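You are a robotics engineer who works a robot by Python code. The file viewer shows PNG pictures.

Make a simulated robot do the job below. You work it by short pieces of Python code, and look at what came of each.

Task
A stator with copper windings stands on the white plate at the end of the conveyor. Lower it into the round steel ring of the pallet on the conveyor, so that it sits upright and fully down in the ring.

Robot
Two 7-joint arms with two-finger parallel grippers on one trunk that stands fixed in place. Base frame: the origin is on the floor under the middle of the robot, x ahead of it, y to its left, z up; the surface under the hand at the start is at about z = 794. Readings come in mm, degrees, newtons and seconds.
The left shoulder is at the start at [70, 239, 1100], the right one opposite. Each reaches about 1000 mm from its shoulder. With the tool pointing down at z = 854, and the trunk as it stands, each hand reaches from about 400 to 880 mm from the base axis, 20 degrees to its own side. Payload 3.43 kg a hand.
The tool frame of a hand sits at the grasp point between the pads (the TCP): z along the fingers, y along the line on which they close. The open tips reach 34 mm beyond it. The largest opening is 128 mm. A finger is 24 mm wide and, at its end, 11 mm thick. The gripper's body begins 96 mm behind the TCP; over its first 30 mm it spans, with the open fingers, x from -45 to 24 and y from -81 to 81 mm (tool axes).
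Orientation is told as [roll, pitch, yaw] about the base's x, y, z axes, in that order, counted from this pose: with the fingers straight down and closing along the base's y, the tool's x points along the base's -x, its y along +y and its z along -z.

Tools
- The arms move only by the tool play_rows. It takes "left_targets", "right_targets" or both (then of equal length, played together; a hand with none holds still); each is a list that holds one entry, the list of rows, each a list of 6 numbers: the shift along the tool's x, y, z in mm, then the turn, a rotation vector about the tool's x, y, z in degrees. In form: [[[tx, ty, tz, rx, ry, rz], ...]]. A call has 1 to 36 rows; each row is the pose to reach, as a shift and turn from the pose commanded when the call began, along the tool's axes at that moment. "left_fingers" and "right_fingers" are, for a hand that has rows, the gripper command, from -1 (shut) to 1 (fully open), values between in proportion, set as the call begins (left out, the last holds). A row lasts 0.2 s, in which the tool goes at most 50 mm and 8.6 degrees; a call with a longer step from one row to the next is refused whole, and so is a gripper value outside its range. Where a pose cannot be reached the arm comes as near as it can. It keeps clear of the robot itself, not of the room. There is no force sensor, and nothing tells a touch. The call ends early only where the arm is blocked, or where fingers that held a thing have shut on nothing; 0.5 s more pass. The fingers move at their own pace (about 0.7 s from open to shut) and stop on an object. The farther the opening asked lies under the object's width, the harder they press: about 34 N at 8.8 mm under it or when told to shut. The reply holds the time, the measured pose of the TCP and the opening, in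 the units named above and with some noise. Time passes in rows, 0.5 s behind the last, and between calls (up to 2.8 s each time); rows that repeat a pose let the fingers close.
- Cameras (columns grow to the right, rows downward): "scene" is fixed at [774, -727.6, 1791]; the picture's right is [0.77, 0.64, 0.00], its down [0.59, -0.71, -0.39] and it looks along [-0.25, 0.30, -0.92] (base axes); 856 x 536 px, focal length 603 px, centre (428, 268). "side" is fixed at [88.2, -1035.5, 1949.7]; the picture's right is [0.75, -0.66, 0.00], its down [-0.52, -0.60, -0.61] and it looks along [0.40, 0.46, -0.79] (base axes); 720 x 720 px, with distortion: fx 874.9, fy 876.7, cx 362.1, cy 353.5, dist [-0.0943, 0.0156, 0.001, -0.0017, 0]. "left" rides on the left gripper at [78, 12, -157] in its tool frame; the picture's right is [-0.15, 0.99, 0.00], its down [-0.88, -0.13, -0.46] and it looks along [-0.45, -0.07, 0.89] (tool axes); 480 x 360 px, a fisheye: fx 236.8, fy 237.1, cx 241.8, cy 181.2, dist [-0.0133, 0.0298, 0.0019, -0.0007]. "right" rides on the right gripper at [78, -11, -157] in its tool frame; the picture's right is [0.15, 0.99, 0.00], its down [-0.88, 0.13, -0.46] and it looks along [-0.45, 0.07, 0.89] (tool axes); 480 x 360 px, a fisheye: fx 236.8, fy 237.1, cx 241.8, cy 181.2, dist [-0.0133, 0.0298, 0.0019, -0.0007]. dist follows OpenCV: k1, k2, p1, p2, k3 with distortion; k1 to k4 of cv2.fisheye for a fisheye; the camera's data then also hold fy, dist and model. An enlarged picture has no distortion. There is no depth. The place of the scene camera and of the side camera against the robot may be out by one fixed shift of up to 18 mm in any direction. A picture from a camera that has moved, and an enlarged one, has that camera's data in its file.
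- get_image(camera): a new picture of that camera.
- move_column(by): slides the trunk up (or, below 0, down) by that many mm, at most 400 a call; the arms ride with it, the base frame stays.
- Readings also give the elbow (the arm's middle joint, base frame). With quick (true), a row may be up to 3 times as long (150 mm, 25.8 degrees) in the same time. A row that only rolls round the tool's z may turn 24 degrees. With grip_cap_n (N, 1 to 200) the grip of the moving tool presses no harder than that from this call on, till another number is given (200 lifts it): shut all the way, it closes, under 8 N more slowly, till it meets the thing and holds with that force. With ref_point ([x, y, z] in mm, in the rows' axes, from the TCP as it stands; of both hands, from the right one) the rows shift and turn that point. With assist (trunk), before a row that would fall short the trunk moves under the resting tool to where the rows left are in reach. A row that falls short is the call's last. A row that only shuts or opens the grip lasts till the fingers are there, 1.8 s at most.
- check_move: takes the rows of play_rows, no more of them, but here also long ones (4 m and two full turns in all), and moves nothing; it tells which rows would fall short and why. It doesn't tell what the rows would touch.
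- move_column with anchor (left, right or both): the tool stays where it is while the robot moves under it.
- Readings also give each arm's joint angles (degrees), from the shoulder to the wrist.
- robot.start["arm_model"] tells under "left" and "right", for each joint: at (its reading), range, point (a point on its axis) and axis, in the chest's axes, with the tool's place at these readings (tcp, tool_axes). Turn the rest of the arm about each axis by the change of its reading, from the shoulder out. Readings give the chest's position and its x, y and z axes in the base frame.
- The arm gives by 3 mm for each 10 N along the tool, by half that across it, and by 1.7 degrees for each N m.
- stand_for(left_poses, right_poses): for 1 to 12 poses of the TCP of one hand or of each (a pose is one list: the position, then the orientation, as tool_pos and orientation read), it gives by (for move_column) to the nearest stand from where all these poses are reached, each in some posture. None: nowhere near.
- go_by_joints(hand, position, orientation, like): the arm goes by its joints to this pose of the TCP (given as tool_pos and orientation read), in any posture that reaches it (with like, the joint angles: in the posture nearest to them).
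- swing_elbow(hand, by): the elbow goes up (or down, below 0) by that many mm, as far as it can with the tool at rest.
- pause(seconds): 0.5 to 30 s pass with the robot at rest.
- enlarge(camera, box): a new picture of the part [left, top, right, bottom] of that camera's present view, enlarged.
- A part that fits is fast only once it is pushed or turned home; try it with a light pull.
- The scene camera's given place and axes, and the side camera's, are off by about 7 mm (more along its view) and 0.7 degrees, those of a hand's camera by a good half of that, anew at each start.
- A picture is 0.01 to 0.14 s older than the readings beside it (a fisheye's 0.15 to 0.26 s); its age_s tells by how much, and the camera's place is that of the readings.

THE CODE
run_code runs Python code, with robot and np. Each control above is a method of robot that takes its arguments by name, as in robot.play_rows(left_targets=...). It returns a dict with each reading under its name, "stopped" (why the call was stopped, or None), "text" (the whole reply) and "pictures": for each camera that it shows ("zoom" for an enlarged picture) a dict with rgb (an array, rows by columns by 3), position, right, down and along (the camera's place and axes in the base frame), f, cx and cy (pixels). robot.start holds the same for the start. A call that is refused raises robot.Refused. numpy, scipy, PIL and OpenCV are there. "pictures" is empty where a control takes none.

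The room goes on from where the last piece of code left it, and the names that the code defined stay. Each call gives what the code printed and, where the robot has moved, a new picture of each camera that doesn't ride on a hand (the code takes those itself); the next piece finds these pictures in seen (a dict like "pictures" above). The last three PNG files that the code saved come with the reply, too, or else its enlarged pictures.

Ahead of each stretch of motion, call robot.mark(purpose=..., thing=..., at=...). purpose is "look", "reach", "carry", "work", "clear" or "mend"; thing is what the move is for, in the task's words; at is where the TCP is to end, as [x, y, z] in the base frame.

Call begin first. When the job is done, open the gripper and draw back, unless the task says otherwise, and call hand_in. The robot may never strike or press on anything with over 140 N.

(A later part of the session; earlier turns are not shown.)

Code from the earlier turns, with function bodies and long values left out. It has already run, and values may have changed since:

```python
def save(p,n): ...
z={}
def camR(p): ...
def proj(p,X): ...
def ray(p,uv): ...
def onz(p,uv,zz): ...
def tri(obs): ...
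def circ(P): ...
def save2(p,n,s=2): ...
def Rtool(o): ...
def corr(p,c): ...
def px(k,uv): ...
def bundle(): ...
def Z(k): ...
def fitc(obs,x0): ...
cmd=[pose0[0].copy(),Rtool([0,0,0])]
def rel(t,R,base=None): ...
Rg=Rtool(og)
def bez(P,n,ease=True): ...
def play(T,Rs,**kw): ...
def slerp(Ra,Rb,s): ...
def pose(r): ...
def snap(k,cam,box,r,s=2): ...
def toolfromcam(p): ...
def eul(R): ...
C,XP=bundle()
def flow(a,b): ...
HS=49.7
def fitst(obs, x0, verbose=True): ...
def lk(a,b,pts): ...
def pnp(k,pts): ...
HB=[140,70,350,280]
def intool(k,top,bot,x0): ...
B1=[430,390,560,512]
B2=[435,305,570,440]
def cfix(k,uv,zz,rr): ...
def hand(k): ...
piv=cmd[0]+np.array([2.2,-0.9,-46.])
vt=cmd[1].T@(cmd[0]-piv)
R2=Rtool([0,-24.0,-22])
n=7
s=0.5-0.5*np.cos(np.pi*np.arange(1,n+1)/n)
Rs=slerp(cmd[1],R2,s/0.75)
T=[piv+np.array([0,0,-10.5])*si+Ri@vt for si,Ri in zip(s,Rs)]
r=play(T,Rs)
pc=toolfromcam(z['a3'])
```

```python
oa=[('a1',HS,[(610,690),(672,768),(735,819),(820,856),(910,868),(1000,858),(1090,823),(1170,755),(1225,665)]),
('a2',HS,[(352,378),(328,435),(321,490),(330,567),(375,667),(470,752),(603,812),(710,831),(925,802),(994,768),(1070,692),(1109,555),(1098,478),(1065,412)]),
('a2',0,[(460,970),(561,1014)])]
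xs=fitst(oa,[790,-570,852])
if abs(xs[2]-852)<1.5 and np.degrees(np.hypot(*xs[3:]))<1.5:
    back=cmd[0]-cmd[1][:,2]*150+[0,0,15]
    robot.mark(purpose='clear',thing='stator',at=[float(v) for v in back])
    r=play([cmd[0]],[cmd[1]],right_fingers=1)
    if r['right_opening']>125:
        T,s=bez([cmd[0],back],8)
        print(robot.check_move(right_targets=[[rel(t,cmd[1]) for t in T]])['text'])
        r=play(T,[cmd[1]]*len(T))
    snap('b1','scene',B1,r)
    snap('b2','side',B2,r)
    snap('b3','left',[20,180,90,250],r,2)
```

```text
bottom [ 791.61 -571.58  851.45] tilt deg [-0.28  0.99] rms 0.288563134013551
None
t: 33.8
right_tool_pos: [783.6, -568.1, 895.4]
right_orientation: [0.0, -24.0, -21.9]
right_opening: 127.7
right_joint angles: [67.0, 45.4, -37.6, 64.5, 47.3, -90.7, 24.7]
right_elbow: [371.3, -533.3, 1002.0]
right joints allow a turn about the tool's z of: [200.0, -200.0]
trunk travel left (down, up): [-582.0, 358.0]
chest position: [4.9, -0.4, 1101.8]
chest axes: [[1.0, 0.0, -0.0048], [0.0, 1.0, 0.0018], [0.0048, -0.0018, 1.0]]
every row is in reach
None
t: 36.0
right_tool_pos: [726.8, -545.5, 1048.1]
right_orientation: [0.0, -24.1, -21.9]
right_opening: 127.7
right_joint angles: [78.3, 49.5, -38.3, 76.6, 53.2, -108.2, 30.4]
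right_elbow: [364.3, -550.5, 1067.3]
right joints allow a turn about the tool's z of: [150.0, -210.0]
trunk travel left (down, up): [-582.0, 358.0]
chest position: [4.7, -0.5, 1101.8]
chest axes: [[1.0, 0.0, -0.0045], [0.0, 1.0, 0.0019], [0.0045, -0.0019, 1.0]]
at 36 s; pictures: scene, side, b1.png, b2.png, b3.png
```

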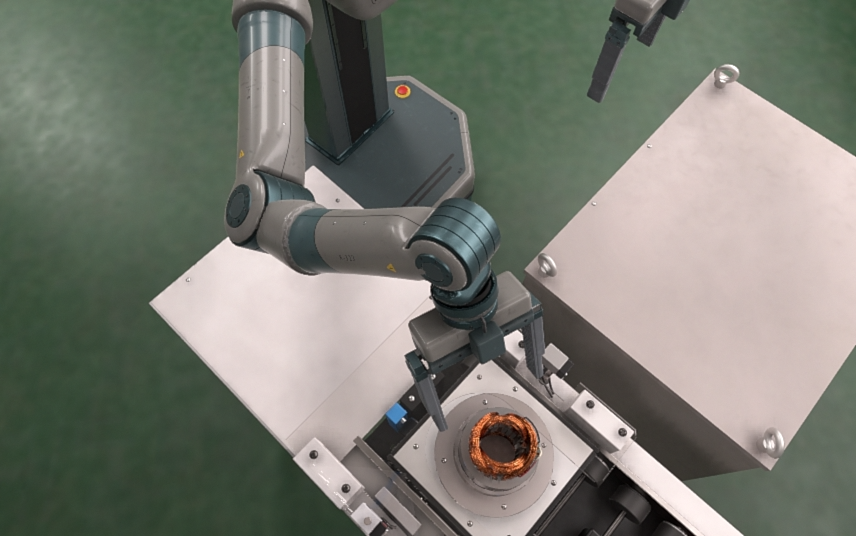

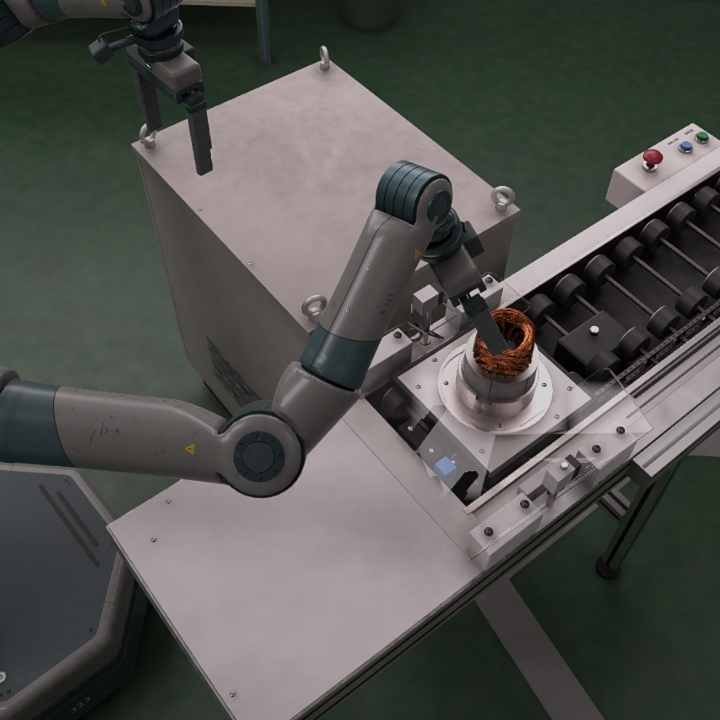

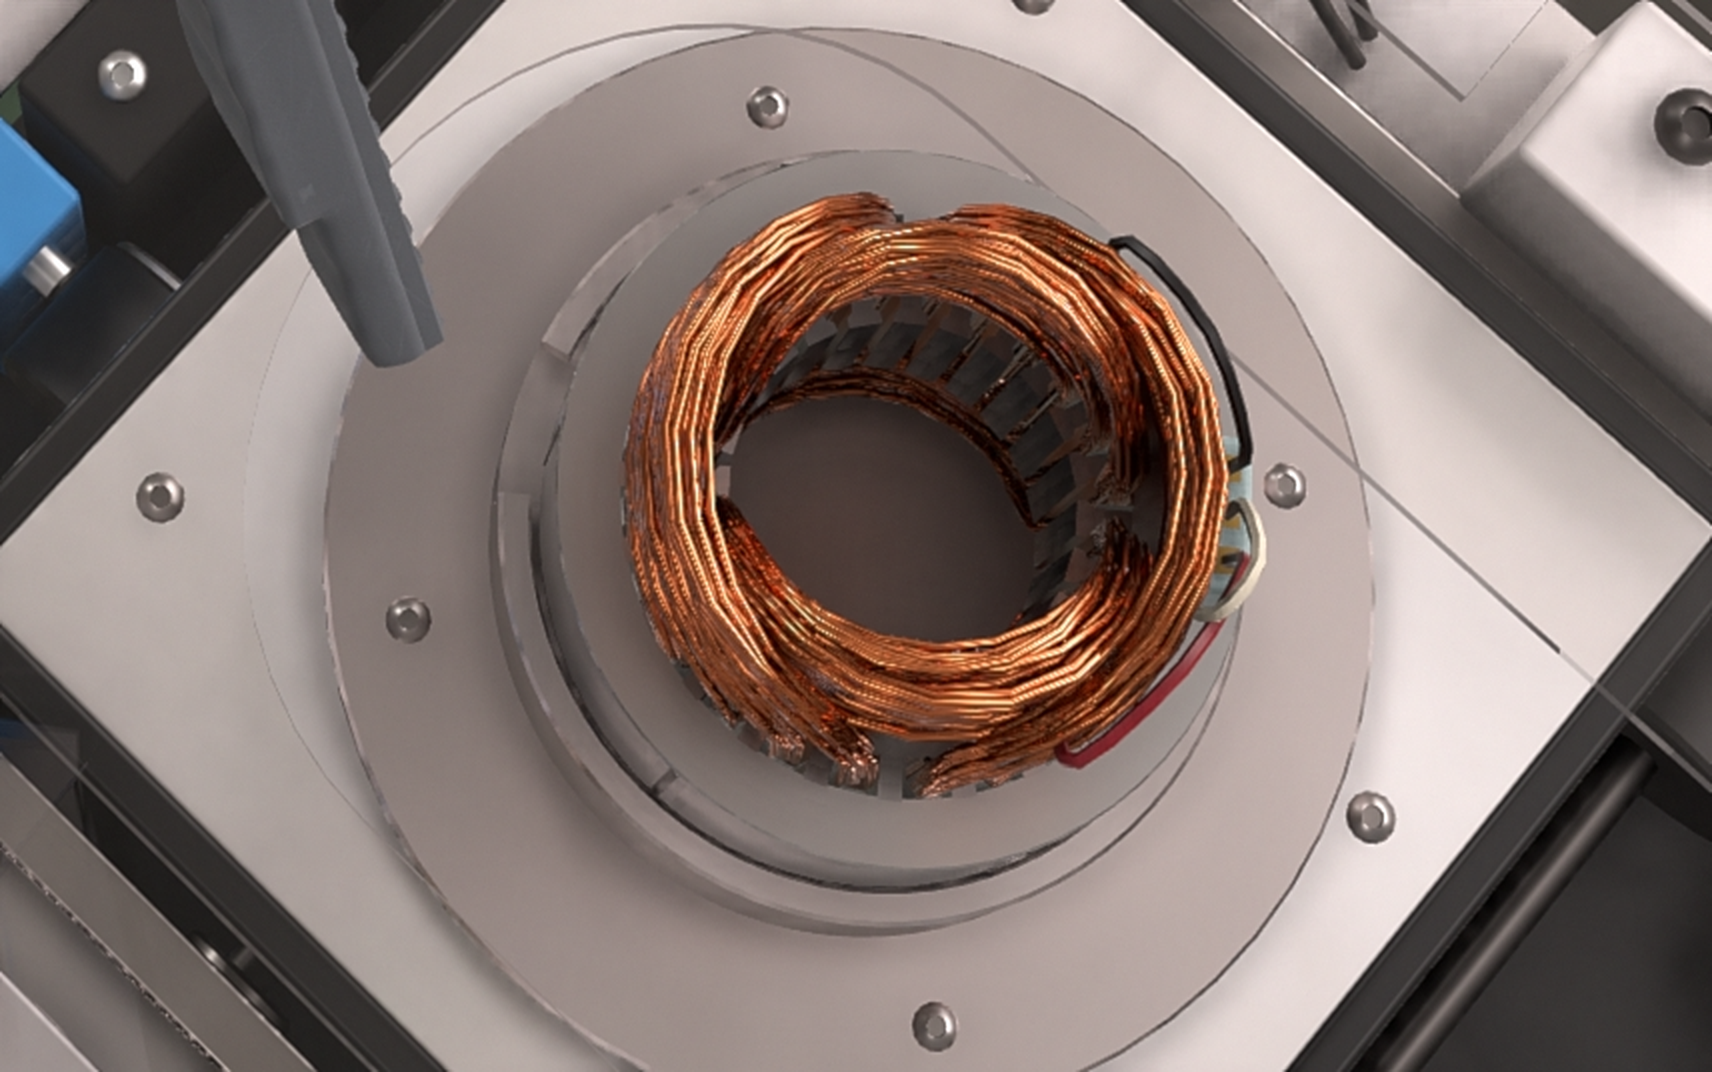

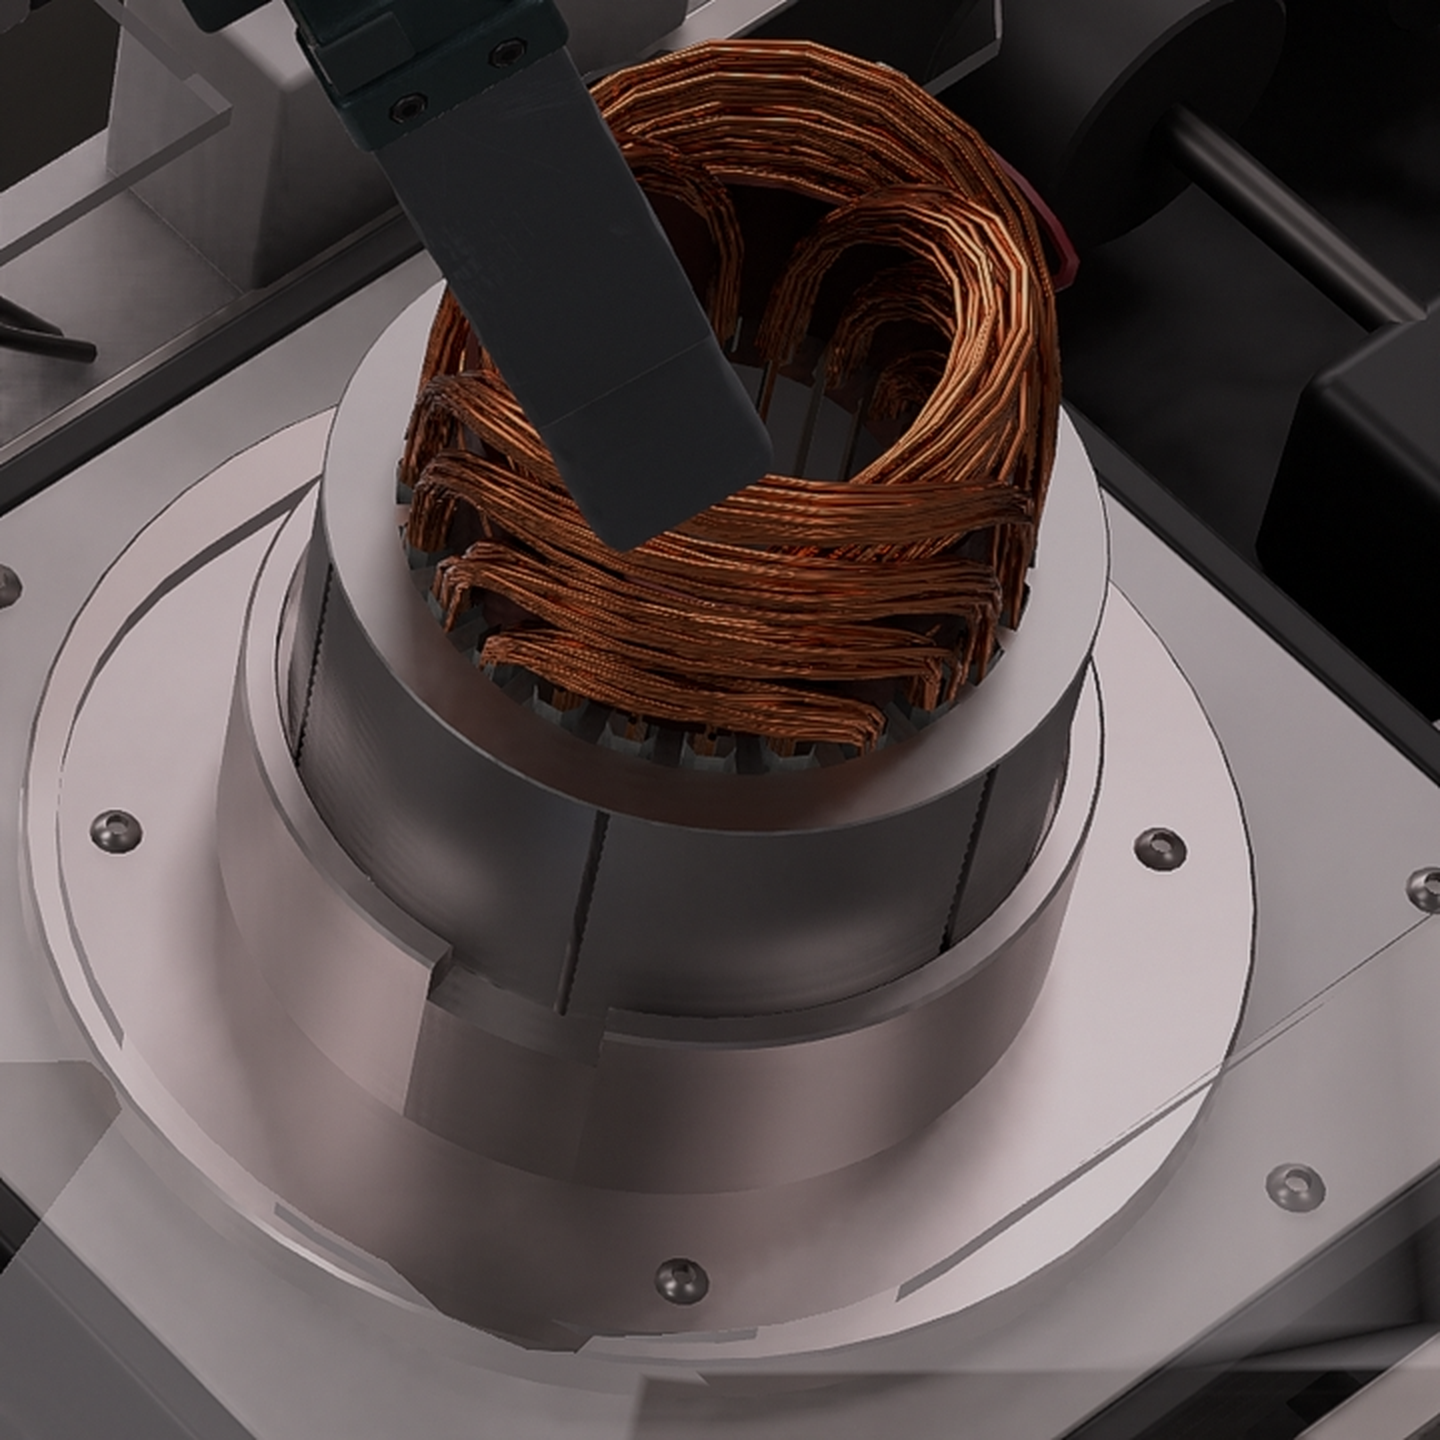

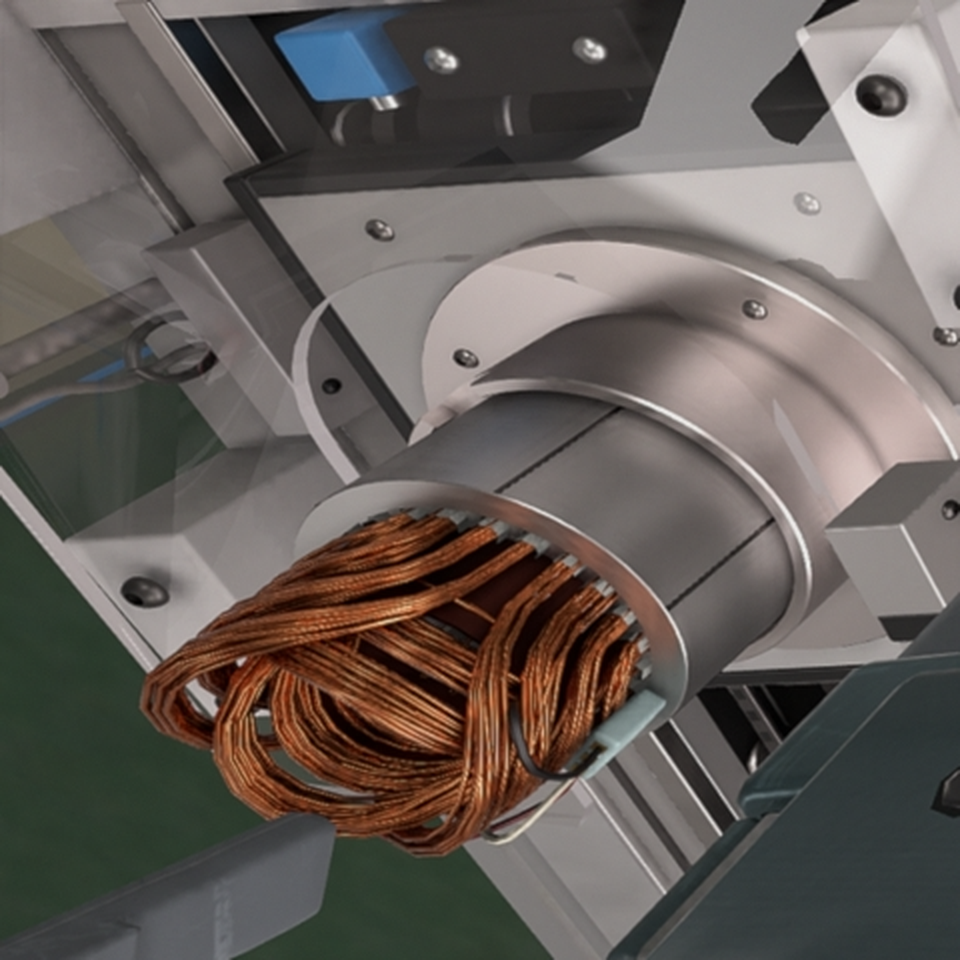

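```python
oa=[('b1',HS,[(556,510),(568,600),(610,694),(673,769),(736,820),(820,857),(910,869),(1000,859),(1090,824),(1170,756),(1226,665),(1040,188),(960,158),(880,150),(790,163),(700,208),(620,293),(572,395)]),
('b2',HS,[(440,283),(385,333),(352,378),(328,435),(322,490),(331,567),(375,667),(470,752),(603,812),(710,831),(820,828),(925,802),(994,768),(1070,692),(1110,555),(1099,478),(1066,412)]),
('b2',0,[(460,970),(561,1014)])]
xs=fitst(oa,[790,-570,852])
X,e=tri([(Z('b1'),px('b1',(408,620))),(Z('b2'),px('b2',(681,1281)))]);print('pallet shift',X-XP['P'])
```

```text
bottom [ 791.69 -571.56  851.47] tilt deg [-0.21  0.95] rms 0.3101805400100888
pallet shift [16.52 -0.82 -0.82]
at 36 s; pictures: none, as the robot has not moved
```

Request:
hand_in()

```text
Handed in.
```

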